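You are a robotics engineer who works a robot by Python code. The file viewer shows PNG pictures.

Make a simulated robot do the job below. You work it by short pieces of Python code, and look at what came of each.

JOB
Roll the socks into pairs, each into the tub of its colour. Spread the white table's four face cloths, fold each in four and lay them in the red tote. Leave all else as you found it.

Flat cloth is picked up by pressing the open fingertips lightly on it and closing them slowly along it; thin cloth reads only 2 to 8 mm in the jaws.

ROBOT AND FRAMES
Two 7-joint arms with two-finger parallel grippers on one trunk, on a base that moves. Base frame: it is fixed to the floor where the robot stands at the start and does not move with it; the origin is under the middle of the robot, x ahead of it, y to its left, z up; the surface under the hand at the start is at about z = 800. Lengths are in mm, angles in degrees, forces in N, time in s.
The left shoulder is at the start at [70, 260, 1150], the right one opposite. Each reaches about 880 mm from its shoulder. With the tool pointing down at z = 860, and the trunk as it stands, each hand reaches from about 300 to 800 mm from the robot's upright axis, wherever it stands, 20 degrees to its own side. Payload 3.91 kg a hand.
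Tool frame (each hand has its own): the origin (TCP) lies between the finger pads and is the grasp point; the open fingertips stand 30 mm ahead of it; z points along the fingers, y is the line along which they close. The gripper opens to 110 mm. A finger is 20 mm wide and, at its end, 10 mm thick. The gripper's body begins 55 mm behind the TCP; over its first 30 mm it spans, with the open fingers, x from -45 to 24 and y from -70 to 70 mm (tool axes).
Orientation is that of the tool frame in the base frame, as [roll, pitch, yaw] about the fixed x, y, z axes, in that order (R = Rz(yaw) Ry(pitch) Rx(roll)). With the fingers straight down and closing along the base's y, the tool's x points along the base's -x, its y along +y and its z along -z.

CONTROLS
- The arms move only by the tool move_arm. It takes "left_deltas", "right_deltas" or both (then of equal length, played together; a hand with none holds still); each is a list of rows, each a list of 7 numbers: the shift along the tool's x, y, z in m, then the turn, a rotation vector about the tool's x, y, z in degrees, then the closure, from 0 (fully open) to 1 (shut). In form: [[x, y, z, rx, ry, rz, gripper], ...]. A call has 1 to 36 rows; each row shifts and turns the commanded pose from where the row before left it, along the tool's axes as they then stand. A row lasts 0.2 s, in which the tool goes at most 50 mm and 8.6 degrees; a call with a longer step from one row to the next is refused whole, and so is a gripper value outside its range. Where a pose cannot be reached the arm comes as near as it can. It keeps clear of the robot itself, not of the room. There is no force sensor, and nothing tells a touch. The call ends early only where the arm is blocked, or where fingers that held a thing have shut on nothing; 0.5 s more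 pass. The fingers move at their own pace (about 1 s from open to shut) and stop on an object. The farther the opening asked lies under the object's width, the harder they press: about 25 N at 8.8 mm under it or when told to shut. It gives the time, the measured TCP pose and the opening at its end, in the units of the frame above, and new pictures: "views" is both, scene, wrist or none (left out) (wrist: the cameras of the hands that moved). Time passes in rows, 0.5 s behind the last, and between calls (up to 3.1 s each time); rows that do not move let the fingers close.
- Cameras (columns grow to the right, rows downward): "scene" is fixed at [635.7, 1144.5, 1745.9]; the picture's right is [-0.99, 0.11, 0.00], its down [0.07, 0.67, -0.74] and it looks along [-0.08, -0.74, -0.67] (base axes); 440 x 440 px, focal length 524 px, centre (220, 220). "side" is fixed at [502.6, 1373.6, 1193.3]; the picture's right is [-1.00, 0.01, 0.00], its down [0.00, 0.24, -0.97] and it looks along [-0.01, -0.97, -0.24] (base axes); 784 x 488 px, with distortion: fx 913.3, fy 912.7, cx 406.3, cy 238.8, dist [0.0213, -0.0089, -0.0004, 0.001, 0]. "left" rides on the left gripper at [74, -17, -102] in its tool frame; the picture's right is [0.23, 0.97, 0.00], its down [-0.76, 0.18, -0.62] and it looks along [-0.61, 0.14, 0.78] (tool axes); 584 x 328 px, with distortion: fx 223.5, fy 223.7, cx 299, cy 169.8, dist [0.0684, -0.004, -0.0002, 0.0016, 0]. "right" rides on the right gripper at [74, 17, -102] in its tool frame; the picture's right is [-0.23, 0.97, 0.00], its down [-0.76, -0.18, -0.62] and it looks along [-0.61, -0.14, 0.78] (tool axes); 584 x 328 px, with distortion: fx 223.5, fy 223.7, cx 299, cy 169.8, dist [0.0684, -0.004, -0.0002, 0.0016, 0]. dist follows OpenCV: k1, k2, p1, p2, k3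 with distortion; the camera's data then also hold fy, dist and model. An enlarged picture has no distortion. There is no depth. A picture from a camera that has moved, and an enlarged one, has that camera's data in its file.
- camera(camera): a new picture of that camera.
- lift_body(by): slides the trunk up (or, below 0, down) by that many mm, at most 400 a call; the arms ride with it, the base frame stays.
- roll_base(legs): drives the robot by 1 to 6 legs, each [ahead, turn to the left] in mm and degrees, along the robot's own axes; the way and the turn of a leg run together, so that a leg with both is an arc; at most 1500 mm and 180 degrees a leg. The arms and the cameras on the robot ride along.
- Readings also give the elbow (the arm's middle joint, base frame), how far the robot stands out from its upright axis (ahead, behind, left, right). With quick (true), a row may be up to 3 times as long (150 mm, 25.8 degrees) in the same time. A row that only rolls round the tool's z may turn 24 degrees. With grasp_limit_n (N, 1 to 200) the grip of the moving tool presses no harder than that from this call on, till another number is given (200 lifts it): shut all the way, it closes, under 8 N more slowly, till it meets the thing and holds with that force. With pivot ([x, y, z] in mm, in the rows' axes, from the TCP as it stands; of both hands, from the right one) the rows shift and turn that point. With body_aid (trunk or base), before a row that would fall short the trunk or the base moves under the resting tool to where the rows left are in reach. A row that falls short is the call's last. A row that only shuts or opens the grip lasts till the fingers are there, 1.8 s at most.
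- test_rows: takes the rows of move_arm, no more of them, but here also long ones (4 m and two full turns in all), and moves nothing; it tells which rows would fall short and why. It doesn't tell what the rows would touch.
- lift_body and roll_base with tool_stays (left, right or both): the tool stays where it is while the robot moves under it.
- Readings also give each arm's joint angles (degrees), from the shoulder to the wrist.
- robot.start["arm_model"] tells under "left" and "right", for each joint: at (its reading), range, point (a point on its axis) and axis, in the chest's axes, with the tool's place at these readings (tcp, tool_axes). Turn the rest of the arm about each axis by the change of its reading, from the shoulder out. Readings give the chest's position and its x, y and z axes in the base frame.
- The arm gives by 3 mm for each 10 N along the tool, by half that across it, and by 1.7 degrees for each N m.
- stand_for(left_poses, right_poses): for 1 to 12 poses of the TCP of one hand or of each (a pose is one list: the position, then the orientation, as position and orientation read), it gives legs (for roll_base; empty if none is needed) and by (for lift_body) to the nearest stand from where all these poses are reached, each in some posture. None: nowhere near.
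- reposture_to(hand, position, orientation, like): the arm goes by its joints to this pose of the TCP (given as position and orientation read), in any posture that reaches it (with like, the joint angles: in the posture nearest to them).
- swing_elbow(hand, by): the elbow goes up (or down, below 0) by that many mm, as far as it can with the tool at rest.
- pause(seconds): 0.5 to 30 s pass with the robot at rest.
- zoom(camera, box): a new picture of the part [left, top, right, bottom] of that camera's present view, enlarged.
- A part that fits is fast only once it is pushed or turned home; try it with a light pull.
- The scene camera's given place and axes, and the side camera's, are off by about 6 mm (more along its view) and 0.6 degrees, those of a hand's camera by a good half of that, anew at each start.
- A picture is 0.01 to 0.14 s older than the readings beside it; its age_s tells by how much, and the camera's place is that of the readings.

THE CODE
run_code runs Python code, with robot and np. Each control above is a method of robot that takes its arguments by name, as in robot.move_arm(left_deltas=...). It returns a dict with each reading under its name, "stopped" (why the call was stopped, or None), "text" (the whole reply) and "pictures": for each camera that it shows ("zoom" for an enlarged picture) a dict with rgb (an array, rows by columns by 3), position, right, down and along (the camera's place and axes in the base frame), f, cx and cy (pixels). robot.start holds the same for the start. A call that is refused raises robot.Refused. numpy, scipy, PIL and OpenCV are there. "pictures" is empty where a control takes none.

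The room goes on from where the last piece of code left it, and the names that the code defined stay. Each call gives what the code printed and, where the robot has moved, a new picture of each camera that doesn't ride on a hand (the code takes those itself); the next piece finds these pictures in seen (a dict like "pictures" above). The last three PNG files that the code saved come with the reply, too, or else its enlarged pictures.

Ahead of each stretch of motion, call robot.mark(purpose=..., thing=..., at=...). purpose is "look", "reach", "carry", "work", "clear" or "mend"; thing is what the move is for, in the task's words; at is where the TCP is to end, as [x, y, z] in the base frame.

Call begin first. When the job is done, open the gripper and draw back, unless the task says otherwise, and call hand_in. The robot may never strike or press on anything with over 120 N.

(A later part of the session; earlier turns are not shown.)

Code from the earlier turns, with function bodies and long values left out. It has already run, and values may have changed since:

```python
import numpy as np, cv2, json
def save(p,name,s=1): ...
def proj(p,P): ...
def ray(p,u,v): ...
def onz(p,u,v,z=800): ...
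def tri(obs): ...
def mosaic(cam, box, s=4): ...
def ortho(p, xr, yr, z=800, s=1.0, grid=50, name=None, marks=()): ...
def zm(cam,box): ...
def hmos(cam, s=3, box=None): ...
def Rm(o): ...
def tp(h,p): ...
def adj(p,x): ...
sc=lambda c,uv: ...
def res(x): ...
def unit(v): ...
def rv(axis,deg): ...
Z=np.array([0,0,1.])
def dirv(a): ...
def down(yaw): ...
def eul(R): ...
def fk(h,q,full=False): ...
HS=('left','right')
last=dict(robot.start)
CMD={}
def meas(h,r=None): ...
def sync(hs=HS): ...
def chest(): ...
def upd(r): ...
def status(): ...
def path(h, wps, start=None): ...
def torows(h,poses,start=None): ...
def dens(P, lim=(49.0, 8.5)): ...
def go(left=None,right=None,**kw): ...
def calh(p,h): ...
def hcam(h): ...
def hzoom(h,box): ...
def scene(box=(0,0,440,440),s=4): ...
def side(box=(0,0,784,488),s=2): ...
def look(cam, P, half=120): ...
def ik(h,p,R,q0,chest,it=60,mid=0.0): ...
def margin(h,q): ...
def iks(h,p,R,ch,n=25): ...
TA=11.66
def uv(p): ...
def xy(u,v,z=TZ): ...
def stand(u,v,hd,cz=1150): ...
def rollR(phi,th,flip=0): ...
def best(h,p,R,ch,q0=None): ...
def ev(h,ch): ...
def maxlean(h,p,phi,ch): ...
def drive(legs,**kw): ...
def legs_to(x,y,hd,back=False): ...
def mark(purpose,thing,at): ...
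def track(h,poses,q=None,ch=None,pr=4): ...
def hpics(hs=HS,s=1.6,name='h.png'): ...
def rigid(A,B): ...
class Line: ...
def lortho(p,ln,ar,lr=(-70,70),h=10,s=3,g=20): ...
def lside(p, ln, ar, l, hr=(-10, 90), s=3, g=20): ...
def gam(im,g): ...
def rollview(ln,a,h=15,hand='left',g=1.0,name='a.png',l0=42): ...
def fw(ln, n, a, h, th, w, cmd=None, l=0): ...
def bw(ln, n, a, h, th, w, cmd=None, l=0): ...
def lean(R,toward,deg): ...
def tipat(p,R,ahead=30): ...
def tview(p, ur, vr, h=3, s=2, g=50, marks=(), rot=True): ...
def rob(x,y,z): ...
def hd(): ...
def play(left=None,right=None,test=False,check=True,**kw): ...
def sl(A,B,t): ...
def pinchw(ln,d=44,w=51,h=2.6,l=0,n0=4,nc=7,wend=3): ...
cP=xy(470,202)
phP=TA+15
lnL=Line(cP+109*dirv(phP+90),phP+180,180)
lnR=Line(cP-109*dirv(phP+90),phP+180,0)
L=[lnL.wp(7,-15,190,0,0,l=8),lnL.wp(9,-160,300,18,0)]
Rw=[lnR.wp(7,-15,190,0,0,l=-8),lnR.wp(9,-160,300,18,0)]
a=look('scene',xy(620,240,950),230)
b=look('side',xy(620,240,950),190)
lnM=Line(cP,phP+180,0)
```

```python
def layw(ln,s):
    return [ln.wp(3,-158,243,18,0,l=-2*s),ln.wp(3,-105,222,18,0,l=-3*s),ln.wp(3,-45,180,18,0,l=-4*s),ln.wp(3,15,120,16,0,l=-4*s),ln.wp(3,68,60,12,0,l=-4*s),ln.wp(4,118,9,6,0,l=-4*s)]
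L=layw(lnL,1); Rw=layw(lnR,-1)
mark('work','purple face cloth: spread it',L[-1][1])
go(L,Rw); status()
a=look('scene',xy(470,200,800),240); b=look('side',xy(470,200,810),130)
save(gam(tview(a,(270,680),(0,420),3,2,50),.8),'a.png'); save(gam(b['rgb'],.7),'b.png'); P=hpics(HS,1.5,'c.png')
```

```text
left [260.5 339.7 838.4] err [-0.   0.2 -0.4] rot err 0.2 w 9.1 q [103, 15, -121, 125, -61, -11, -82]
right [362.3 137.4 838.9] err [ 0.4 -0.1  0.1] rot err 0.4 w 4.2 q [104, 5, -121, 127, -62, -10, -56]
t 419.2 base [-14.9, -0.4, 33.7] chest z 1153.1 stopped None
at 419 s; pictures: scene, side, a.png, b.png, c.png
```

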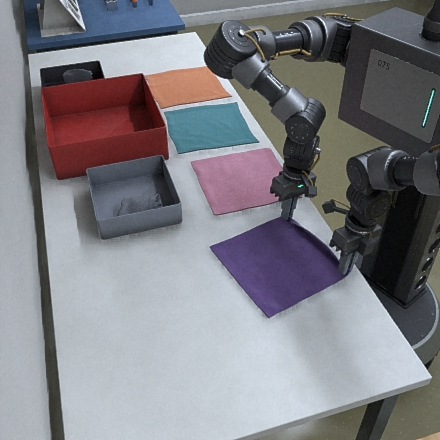

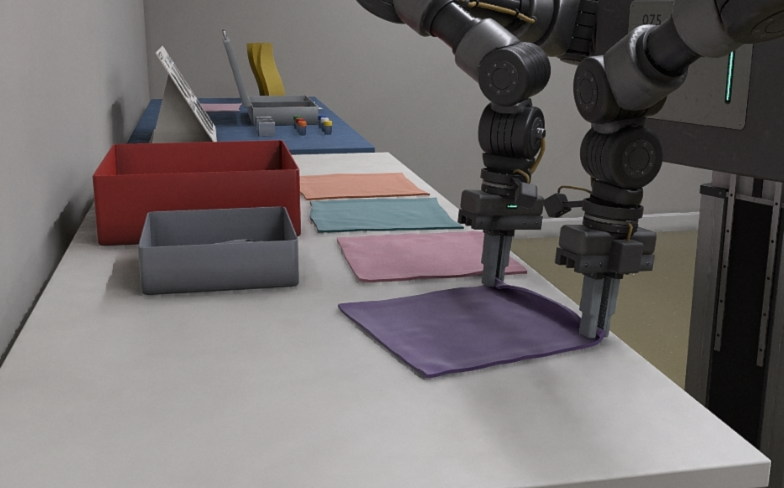

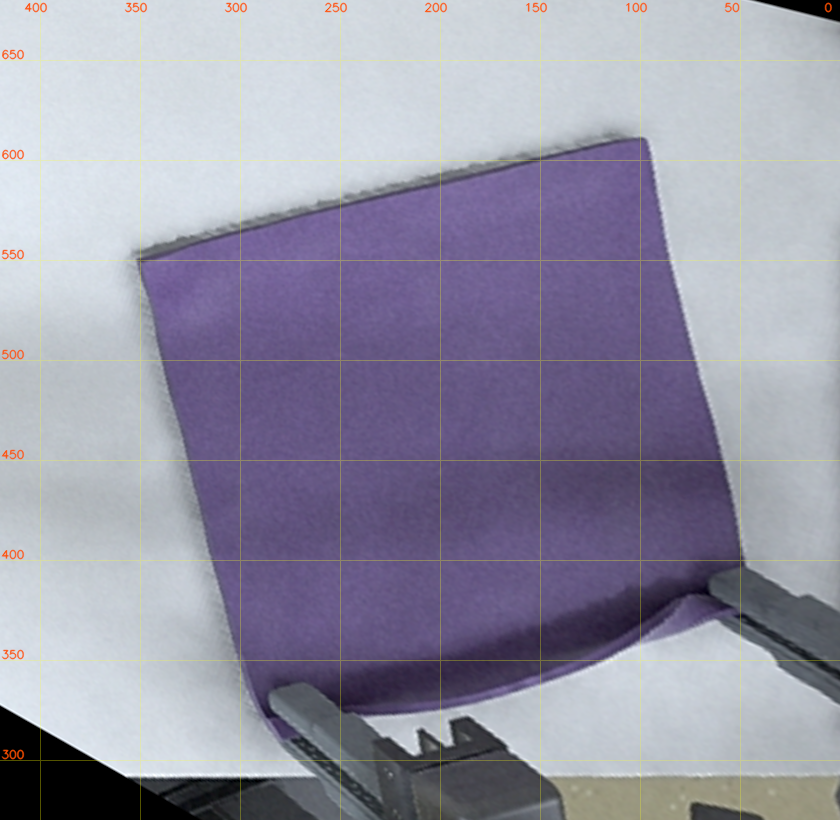

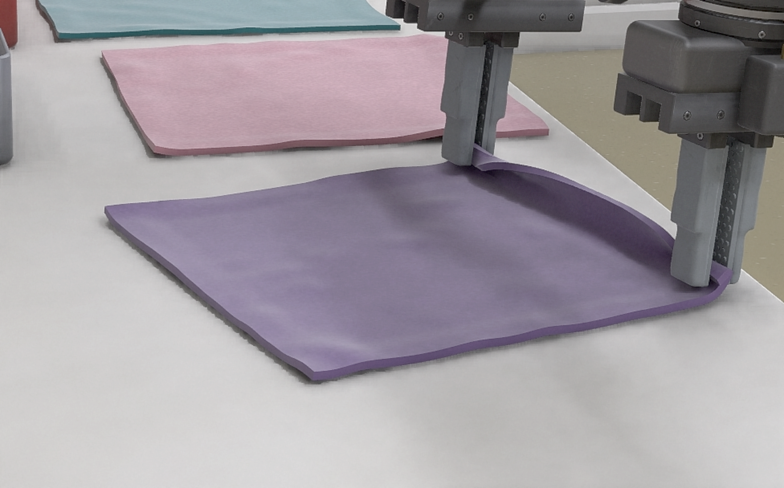

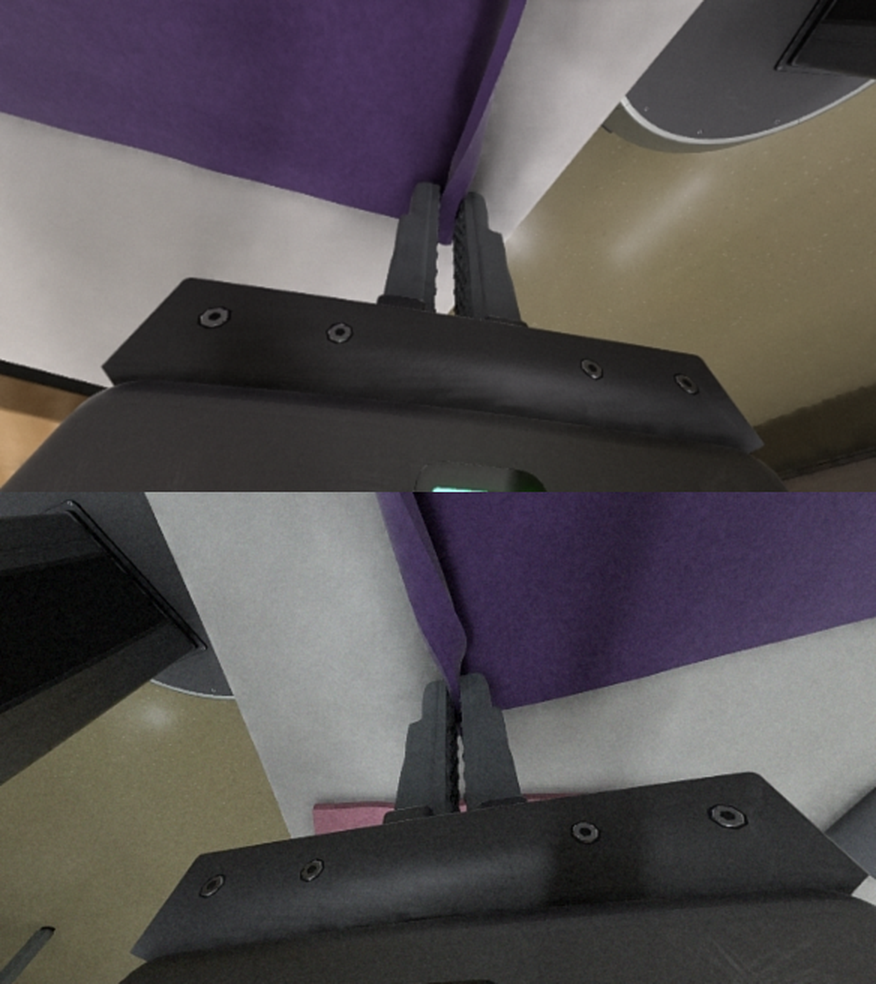

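```python
L=[lnL.wp(4,124,11,3,52,l=-4),lnL.wp(3,124,42,0,52,l=-2)]; Rw=[lnR.wp(4,124,11,3,52,l=4),lnR.wp(3,124,42,0,52,l=2)]
mark('clear','purple face cloth',L[-1][1])
go(L,Rw); status()
a=look('scene',xy(470,200,800),240); b=look('side',xy(470,200,810),130)
save(gam(tview(a,(270,680),(0,420),3,2,50),.8),'a.png'); save(gam(b['rgb'],.7),'b.png'); P=hpics(HS,1.5,'c.png')
```

```text
left [258.4 336.4 872.4] err [-0.5  0.   0.4] rot err 0.3 w 52.1 q [107, 16, -118, 124, -62, 1, -83]
right [358.9 137.3 871.8] err [ 0.4 -0.7 -0.2] rot err 0.3 w 51.8 q [107, 9, -117, 126, -61, 1, -60]
t 421.0 base [-14.9, -0.4, 33.7] chest z 1153.1 stopped None
at 421 s; pictures: scene, side, a.png, b.png, c.png
```

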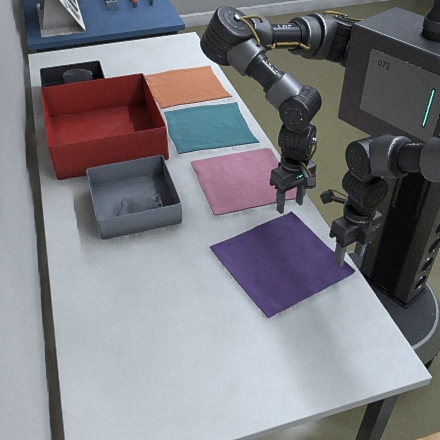

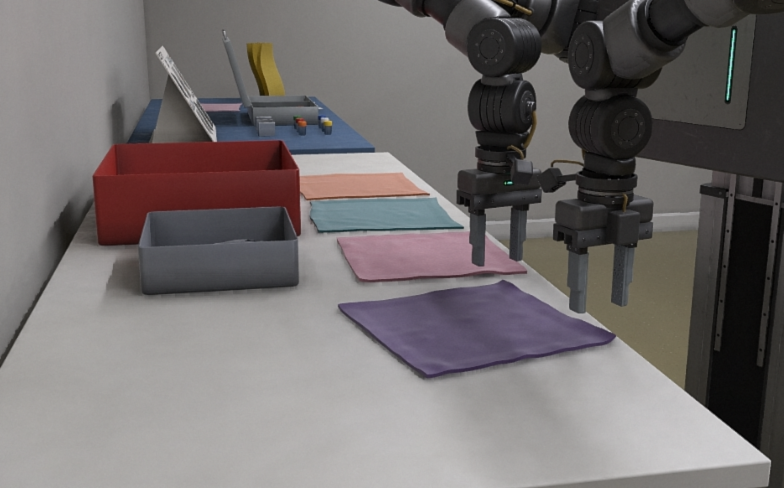

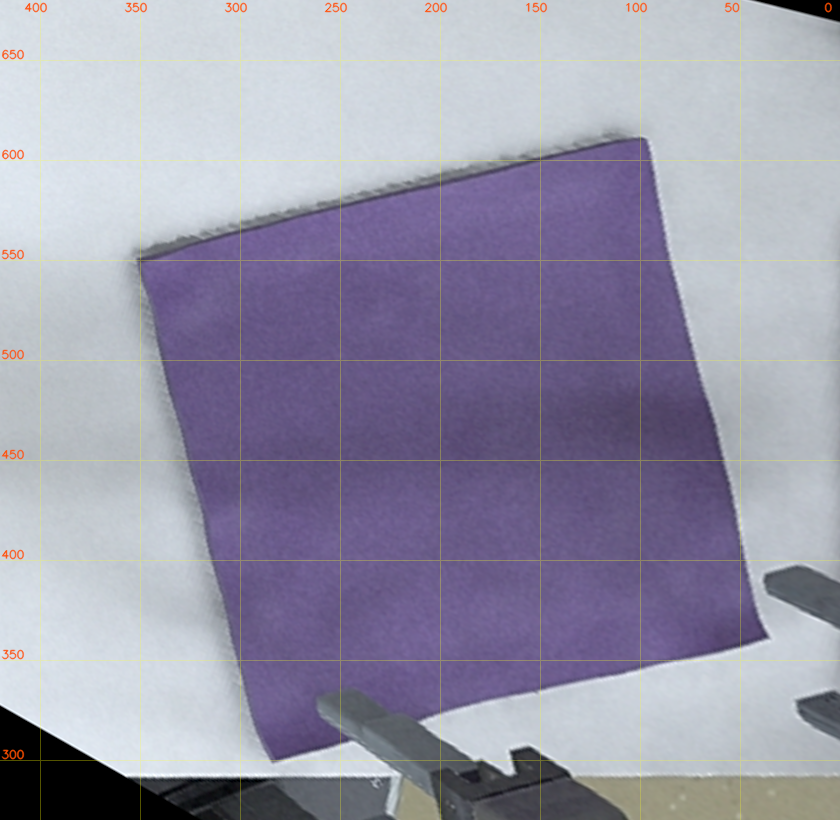

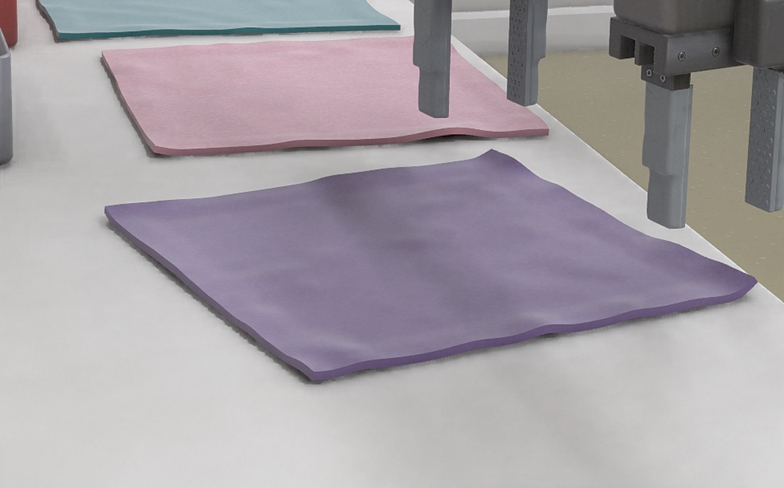

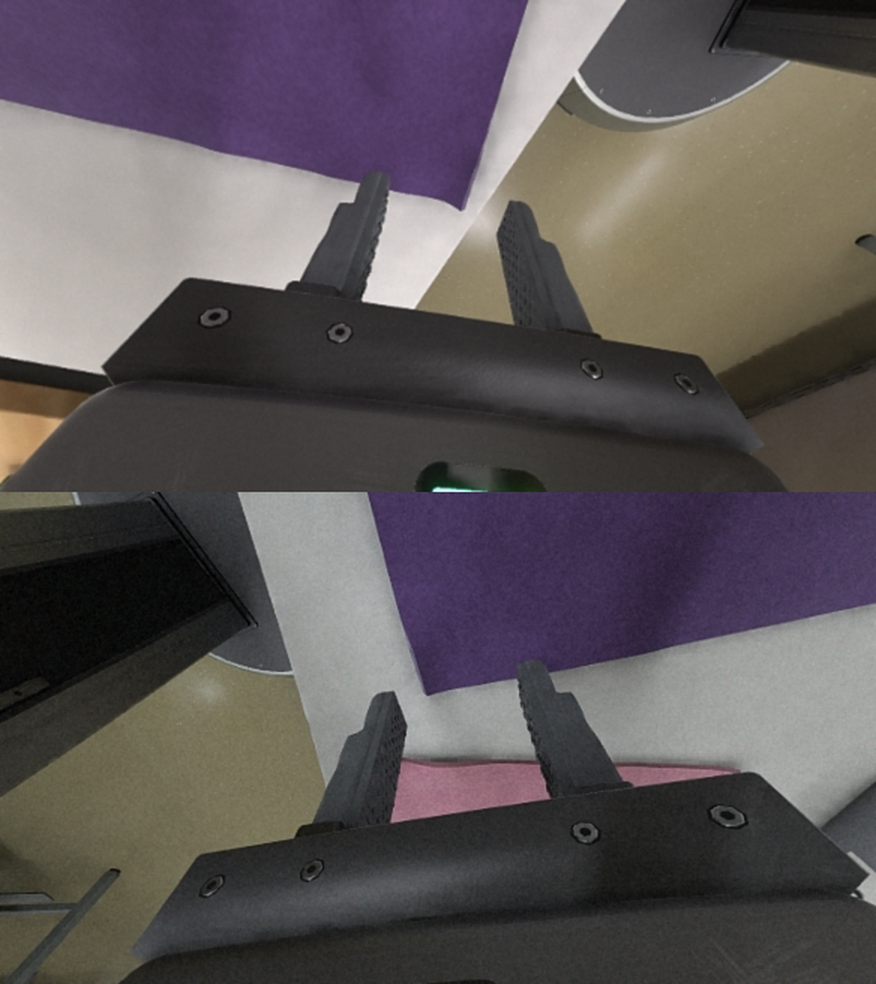

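```python
def foldlines(NL,NR,FL,FR,inset=19):
    out={}
    for h,N,F,N2,F2,fl in(('left',NL,FL,NR,FR,0),('right',NR,FR,NL,FL,180)):
        N,F,N2,F2=[xy(*q) for q in(N,F,N2,F2)]; un=lambda x:x/np.linalg.norm(x)
        A=N+inset*un(N2-N); B=F+inset*un(F2-F); d=B-A
        ln=Line(A,np.degrees(np.arctan2(d[1],d[0])),fl); ln.L=np.linalg.norm(d); out[h]=ln
    return out
def arc1(ln,d=42,de=2,hend=9.5,thend=6):
    L=ln.L; r=L/2-d
    return [ln.wp(2,d+8,30,-6,0),ln.wp(2,d+.5*r,62,-3,0),ln.wp(2,L/2+5,78,2,0),ln.wp(2,L/2+.57*r,58,thend,0),ln.wp(2,L-d-8,25,thend,0),ln.wp(2,L-d+de,hend,thend,0)]
F1=foldlines((300,288),(361,42),(550,349),(611,98))
print([(l.L,l.phi-TA) for l in F1.values()])
W={h:pinchw(F1[h],42,50) for h in HS}
mark('reach','purple face cloth',W['left'][-1][1])
go(W['left'],W['right']); status()
b=look('side',xy(380,200,820),100); save(gam(b['rgb'],.7),'b.png'); P=hpics(HS,1.5,'c.png')
```

```text
[(np.float64(257.24589570785133), np.float64(13.712209026409436)), (np.float64(256.2837368468741), np.float64(12.626240016441415))]
left [277.4 341.4 832.9] err [-0.2 -0.2  0.6] rot err 0.3 w 8.0 q [102, 14, -121, 121, -60, -9, -86]
right [370.3 145.7 832.7] err [-0.6 -0.9  0.4] rot err 0.2 w 7.7 q [103, 5, -121, 123, -61, -9, -57]
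t 423.9 base [-14.9, -0.4, 33.7] chest z 1153.0 stopped None
at 424 s; pictures: scene, side, b.png, c.png
```

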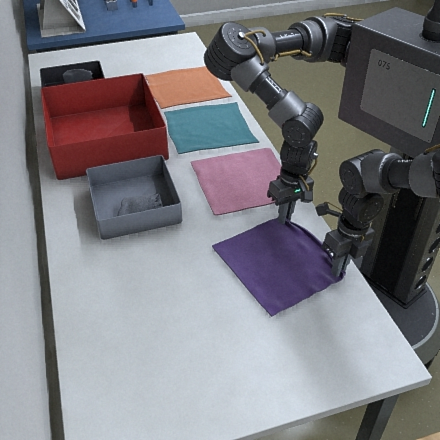

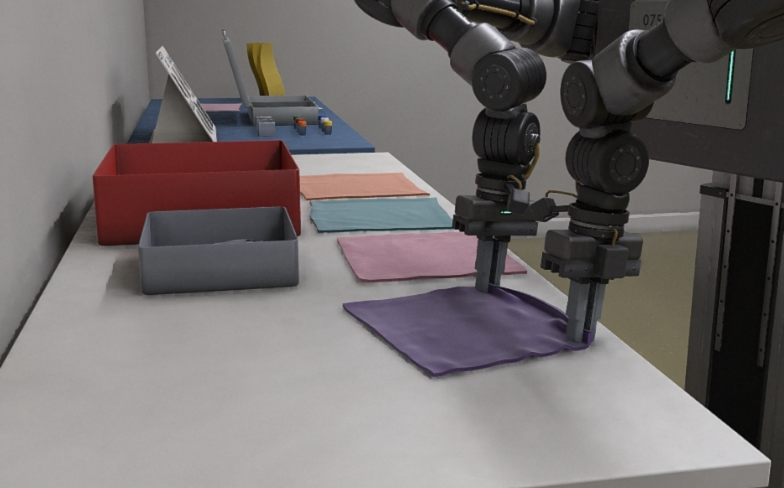

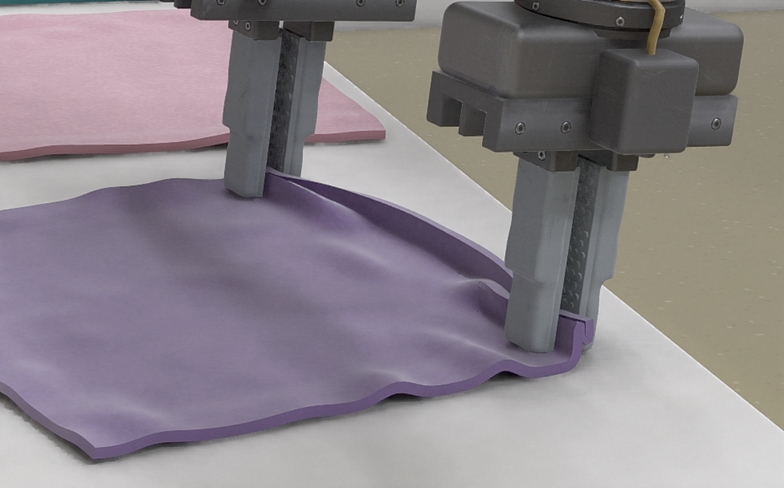

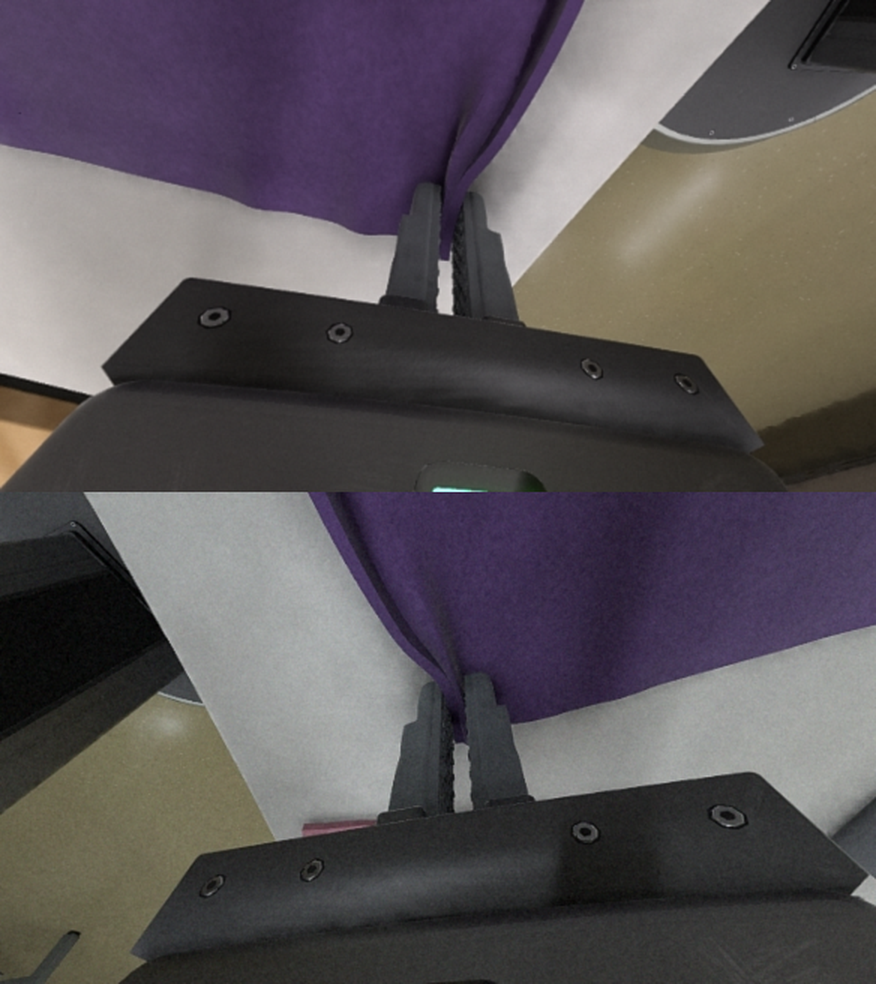

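```python
tl=CMD['left'][0]+22*CMD['left'][1][:,2]; tr=CMD['right'][0]+22*CMD['right'][1][:,2]
b=look('side',tl,30); a=look('scene',tl,45)
save(np.hstack([gam(b['rgb'],.6)[:440,100:700],gam(a['rgb'],.6)]),'b.png')
z1=hzoom('left',[250,70,370,190]); z2=hzoom('right',[240,70,360,190])
save(np.hstack([gam(z1['rgb'],.55),gam(z2['rgb'],.55)]),'c.png')
a=look('scene',xy(470,200,800),240)
save(gam(tview(a,(270,680),(0,420),3,2,50),.8),'a.png')
```

```text
at 424 s; pictures: b.png, c.png, a.png
```

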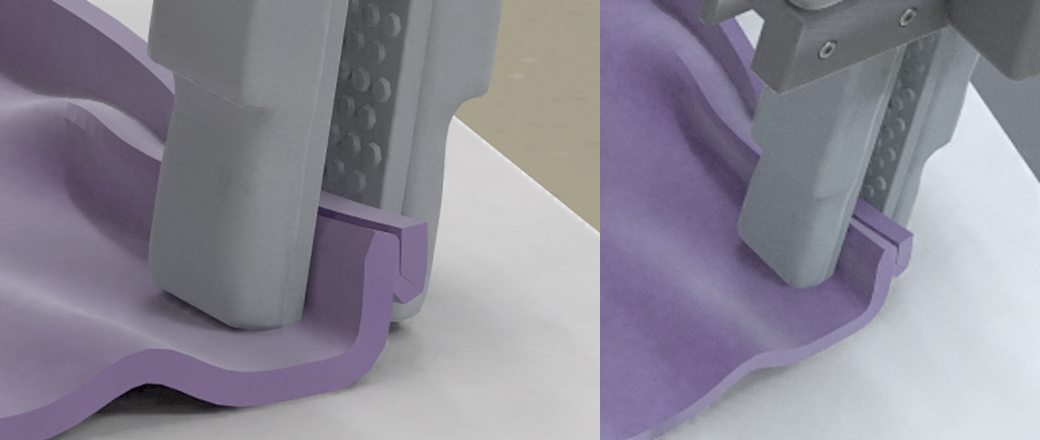

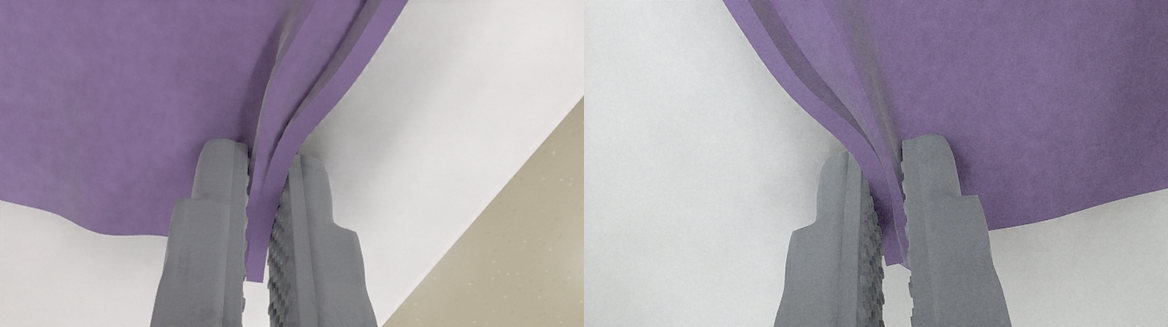

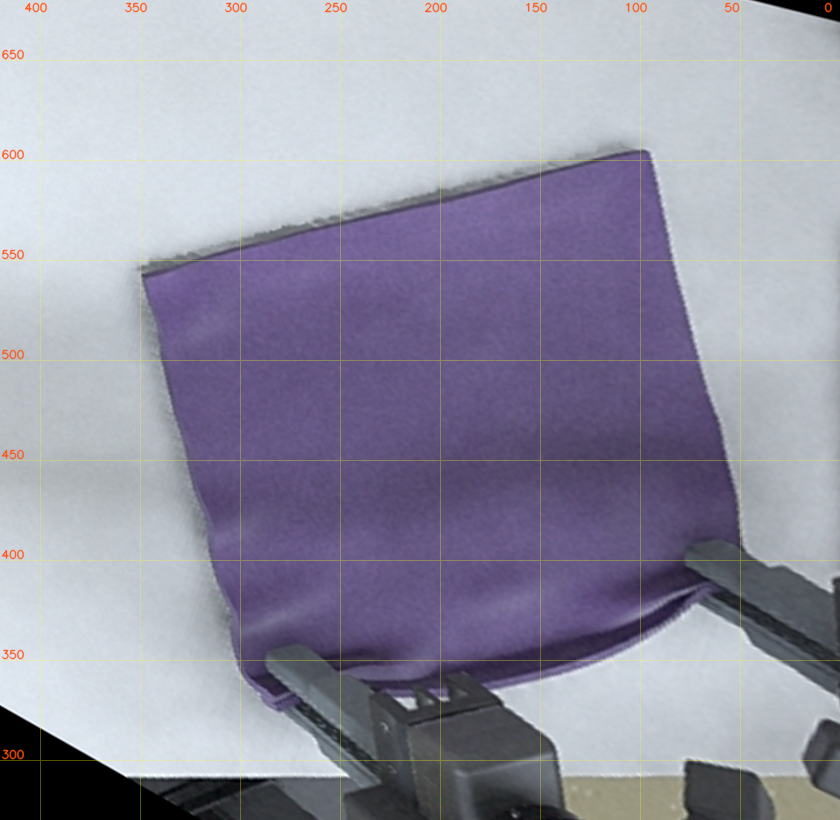

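```python
F1=foldlines((300,288),(361,42),(542,347),(605,96))
W={h:arc1(F1[h],42,de=4) for h in HS}
mark('work','purple face cloth: first fold',W['left'][-1][1])
go(W['left'],W['right']); status()
a=look('scene',xy(500,200,800),220)
save(gam(tview(a,(340,680),(0,420),5,2,50),.8),'a.png')
b=look('side',xy(500,220,820),110); save(gam(b['rgb'],.7),'b.png'); P=hpics(HS,1.5,'c.png')
```

```text
left [437.4 417.5 839.6] err [-0.   0.2  0.3] rot err 0.3 w 7.7 q [99, -2, -130, 62, -61, 31, -123]
right [533.1 218.9 840.1] err [ 0.1 -0.2  0.8] rot err 0.3 w 7.3 q [101, 7, -126, 76, -59, 24, -100]
t 426.8 base [-14.9, -0.4, 33.7] chest z 1153.6 stopped None
at 427 s; pictures: scene, side, a.png, b.png, c.png
```

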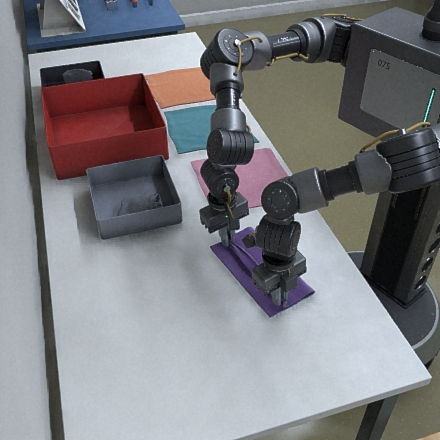

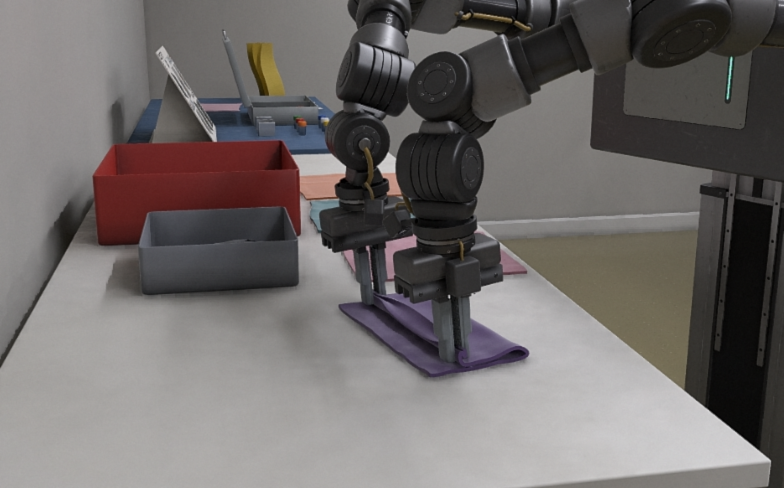

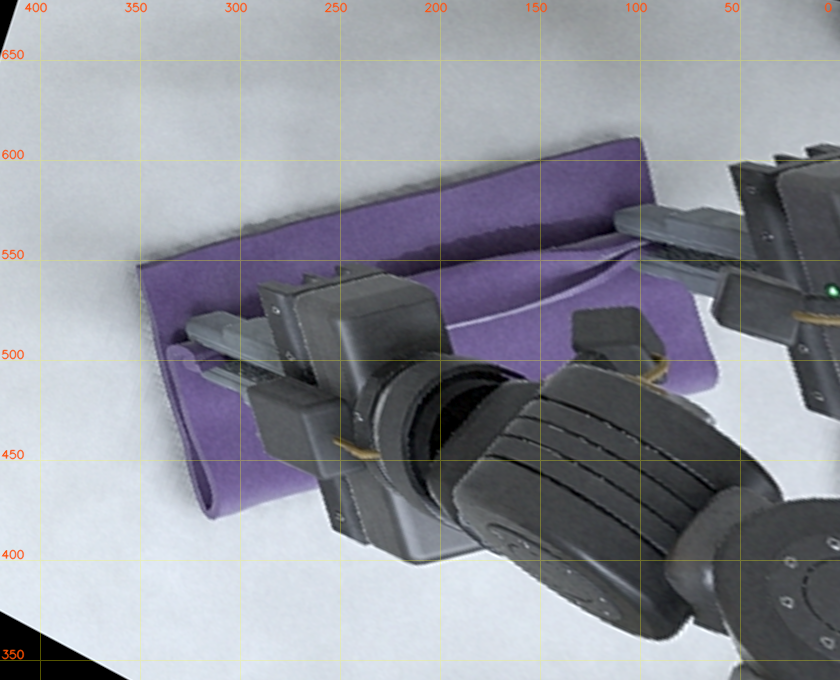

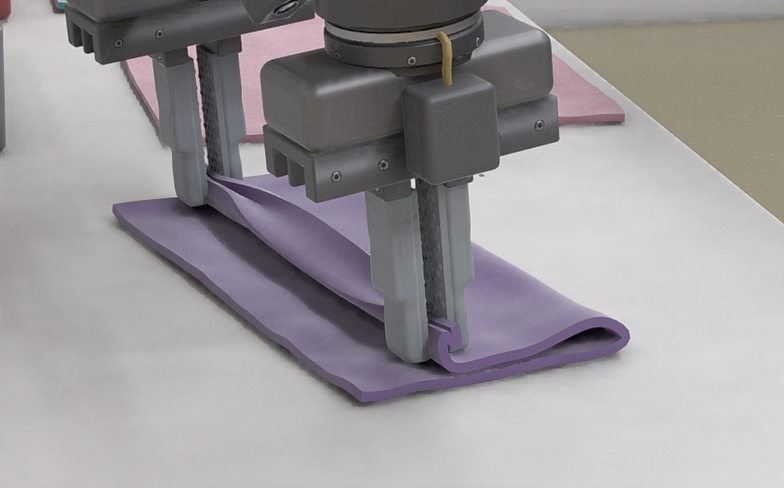

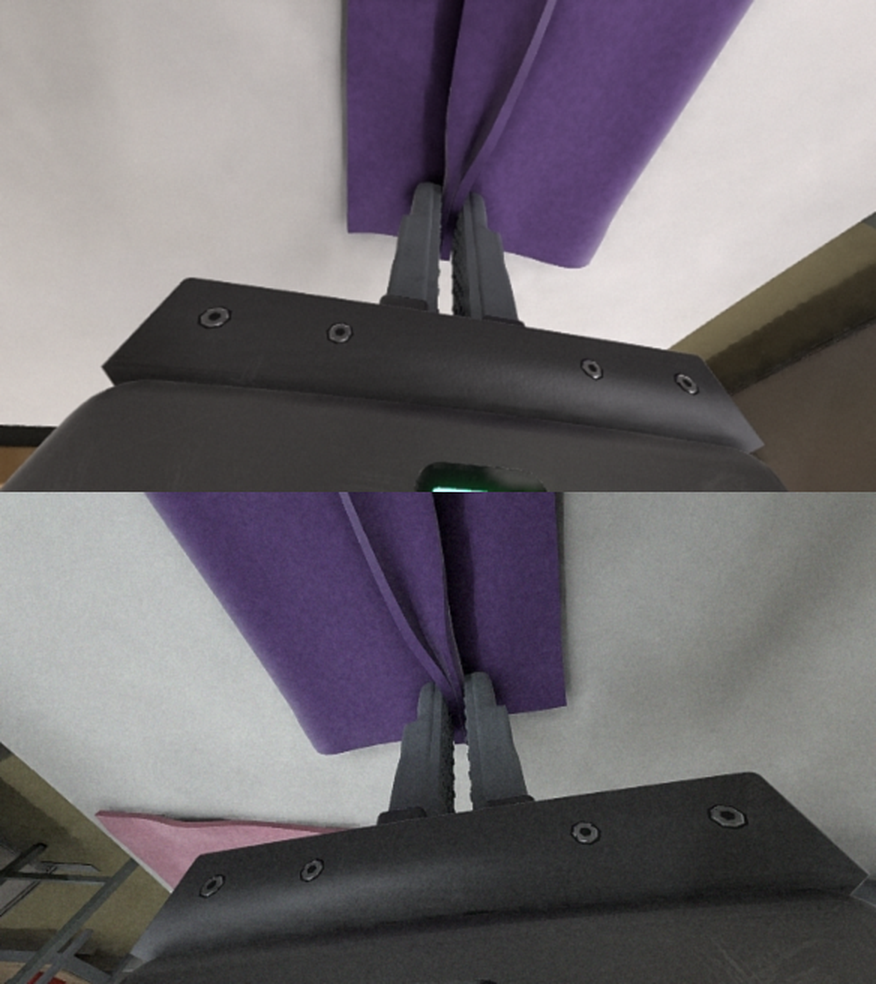

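```python
F1=foldlines((300,288),(361,42),(547,350),(611,99))
def rel1(ln,d=42,de=4,h=11):
    a=ln.L-d+de
    return [ln.wp(2,a,h,10,0),bw(ln,5,a-3,h+1,4,52),bw(ln,1,a-3,h+1,4,52)]
W={h:rel1(F1[h]) for h in HS}
mark('work','purple face cloth: first fold',W['left'][-1][1])
go(W['left'],W['right']); status()
a=look('scene',xy(500,200,800),220)
save(gam(tview(a,(340,680),(0,420),5,2,50),.8),'a.png')
b=look('side',xy(500,220,820),110); save(gam(b['rgb'],.7),'b.png'); P=hpics(HS,1.5,'c.png')
```

```text
left [461.5 430.5 840.1] err [-0.1 -0.1 -0. ] rot err 0.4 w 52.1 q [98, -4, -131, 52, -62, 34, -128]
right [558.4 231.6 840.6] err [ 0.1 -0.5  0.5] rot err 0.2 w 52.1 q [101, 5, -128, 70, -58, 27, -103]
t 428.8 base [-14.9, -0.4, 33.7] chest z 1151.2 stopped None
at 429 s; pictures: scene, side, a.png, b.png, c.png
```

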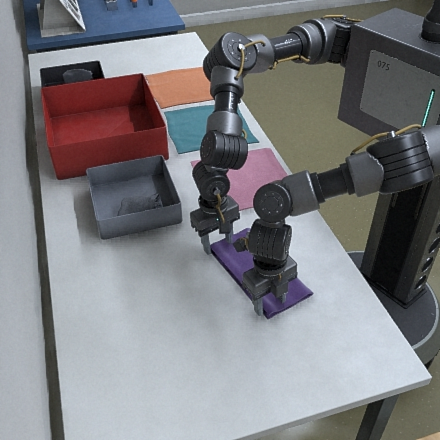

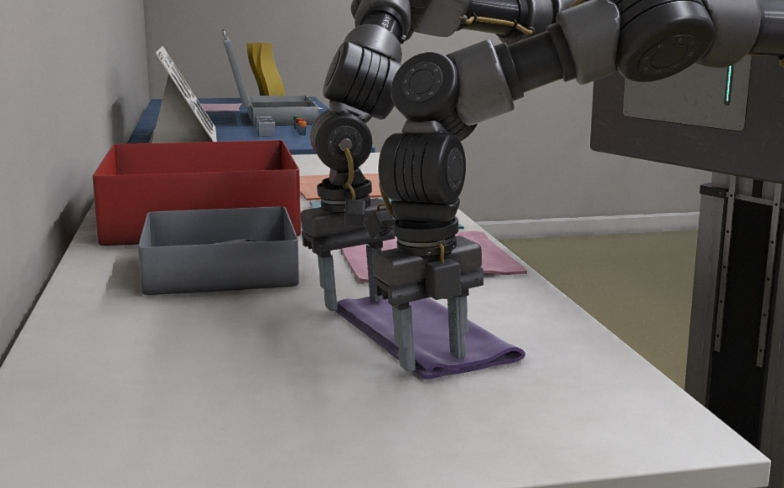

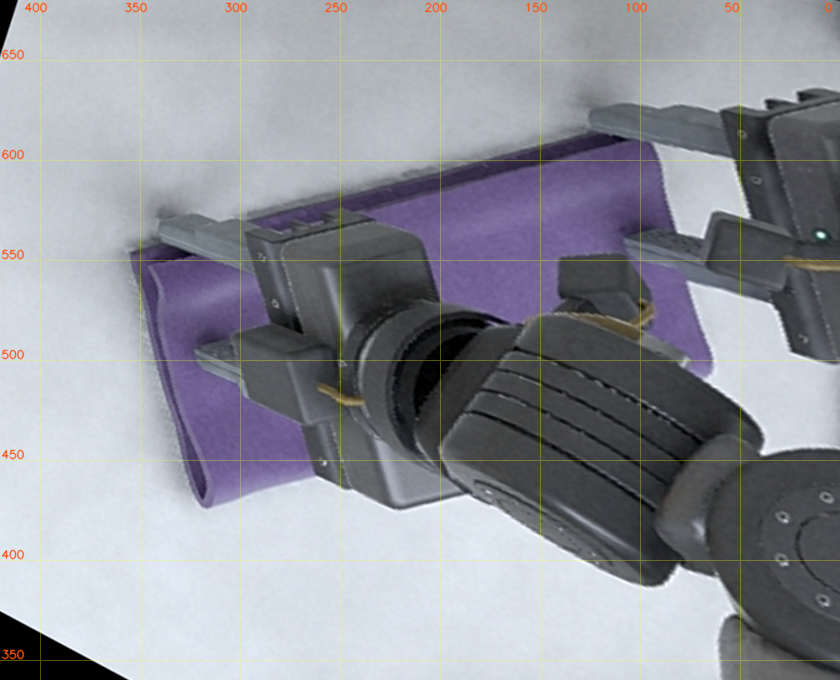

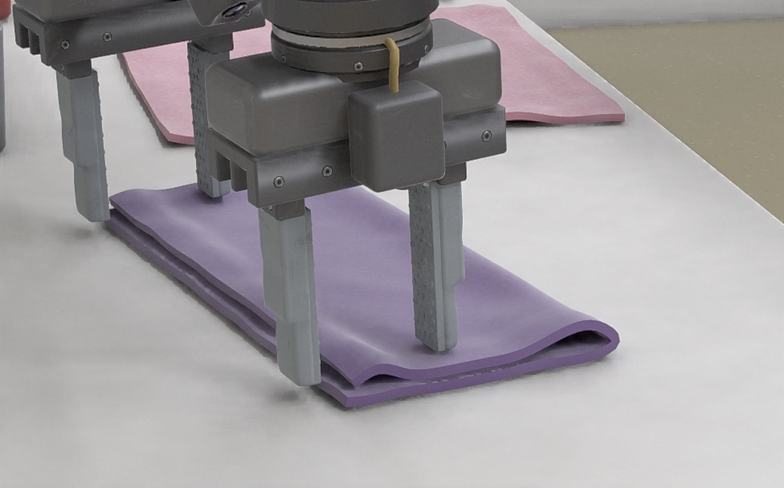

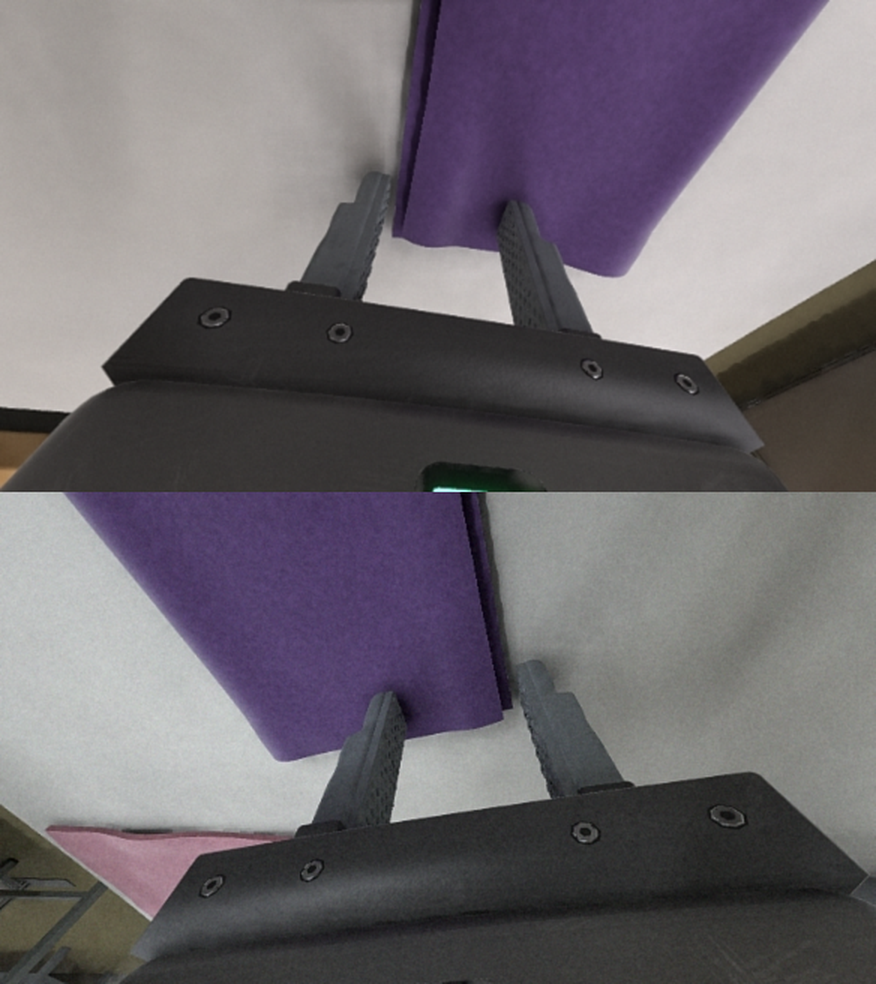

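```python
W={h:[(4,CMD[h][0]+70*Z-15*F1[h].d,None,50)] for h in HS}
mark('clear','purple face cloth',W['left'][-1][1])
go(W['left'],W['right'])
mark('reach','pink face cloth',xy(325,-30,870))
drive([[-62,-22]]); print(uv(last['robot x, y, heading']),last['robot x, y, heading'][2]-TA)
a=look('scene',xy(440,-130,800),230)
save(tview(a,(260,640),(-330,60),3,2,50),'a.png')
P=hpics(HS,1.5,'c.png')
```

```text
[-73.15730124 -13.59519307] 0.4399999999999995
at 432 s; pictures: scene, side, a.png, c.png
```

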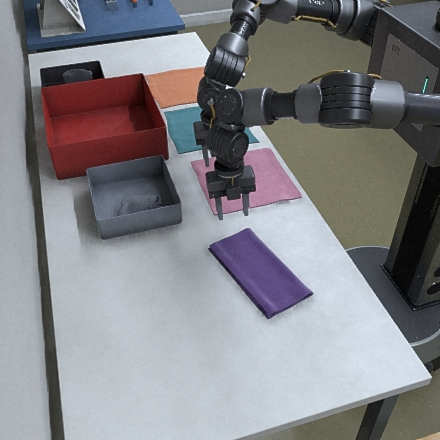

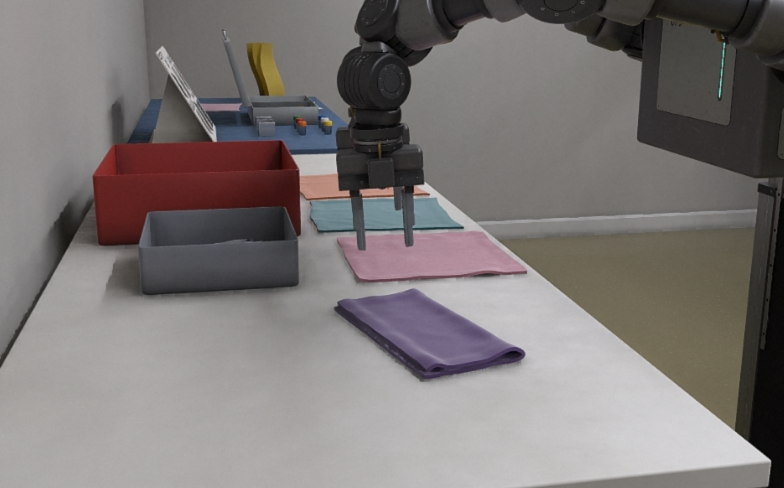

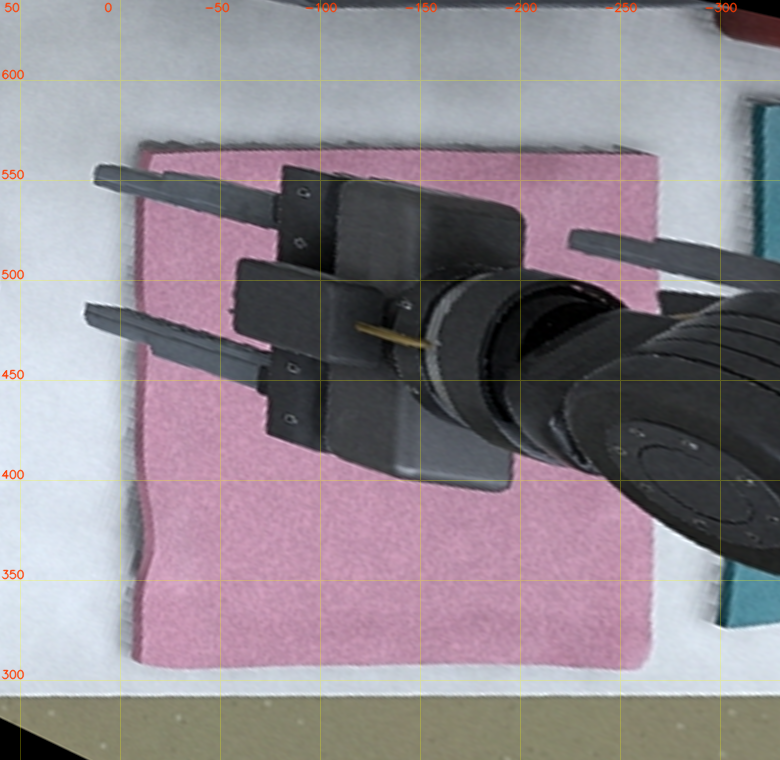

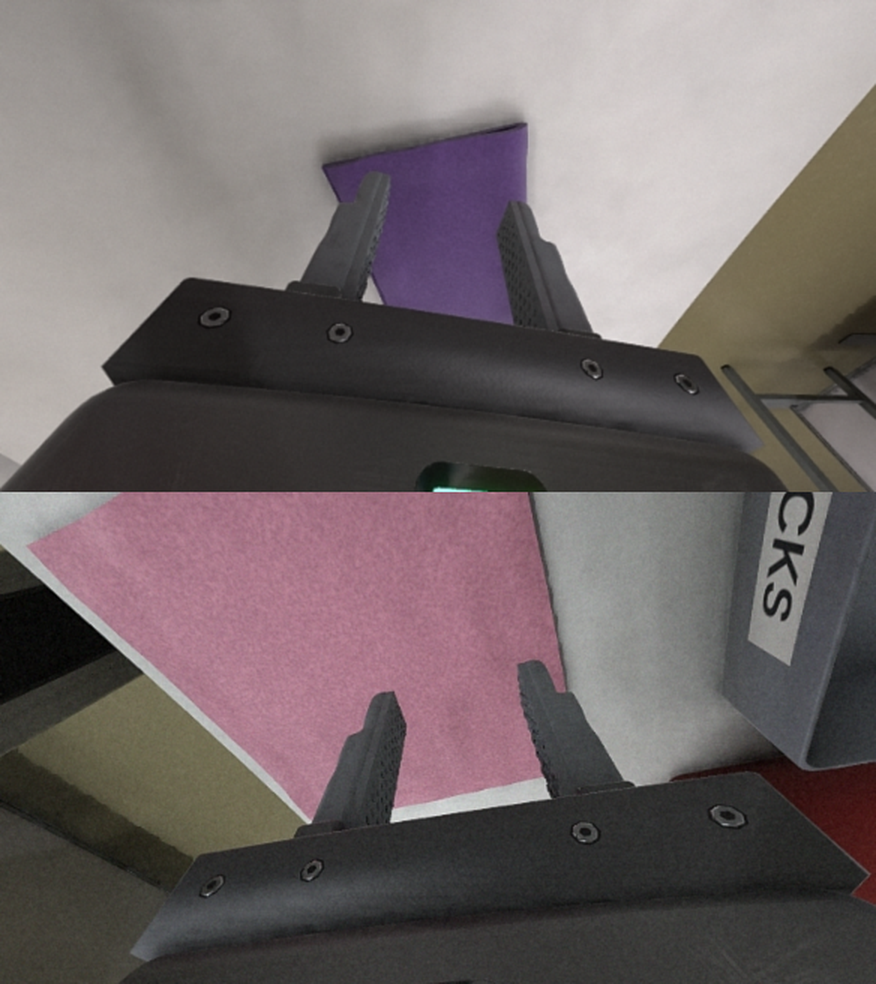

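```python
pur=look('scene',xy(520,210,800),200); save(gam(tview(pur,(380,660),(20,400),5,2.2,20),.8),'a.png')
F1=foldlines((308,-10),(305,-266),(565,-12),(563,-268),inset=20)
W={h:[fw(F1[h],9,40,34,-3,49)] for h in HS}
go(W['left'],W['right']); status()
P=hpics(HS,1.5,'c.png')
save(np.hstack([tview(P['left'],(280,400),(-100,20),3,4,20),tview(P['right'],(280,400),(-300,-180),3,4,20)]),'b.png')
```

```text
left [320.7  35.8 862.4] err [-0.5  0.3 -0.3] rot err 0.3 w 49.0 q [101, -6, -108, 110, -70, 1, -66]
right [ 361.9 -177.2  862.5] err [-0.5 -0.7 -0.2] rot err 0.3 w 49.0 q [110, 31, -126, 135, -61, -8, -82]
t 434.4 base [-68.8, -28.1, 12.1] chest z 1150.5 stopped None
at 434 s; pictures: scene, side, a.png, c.png, b.png
```

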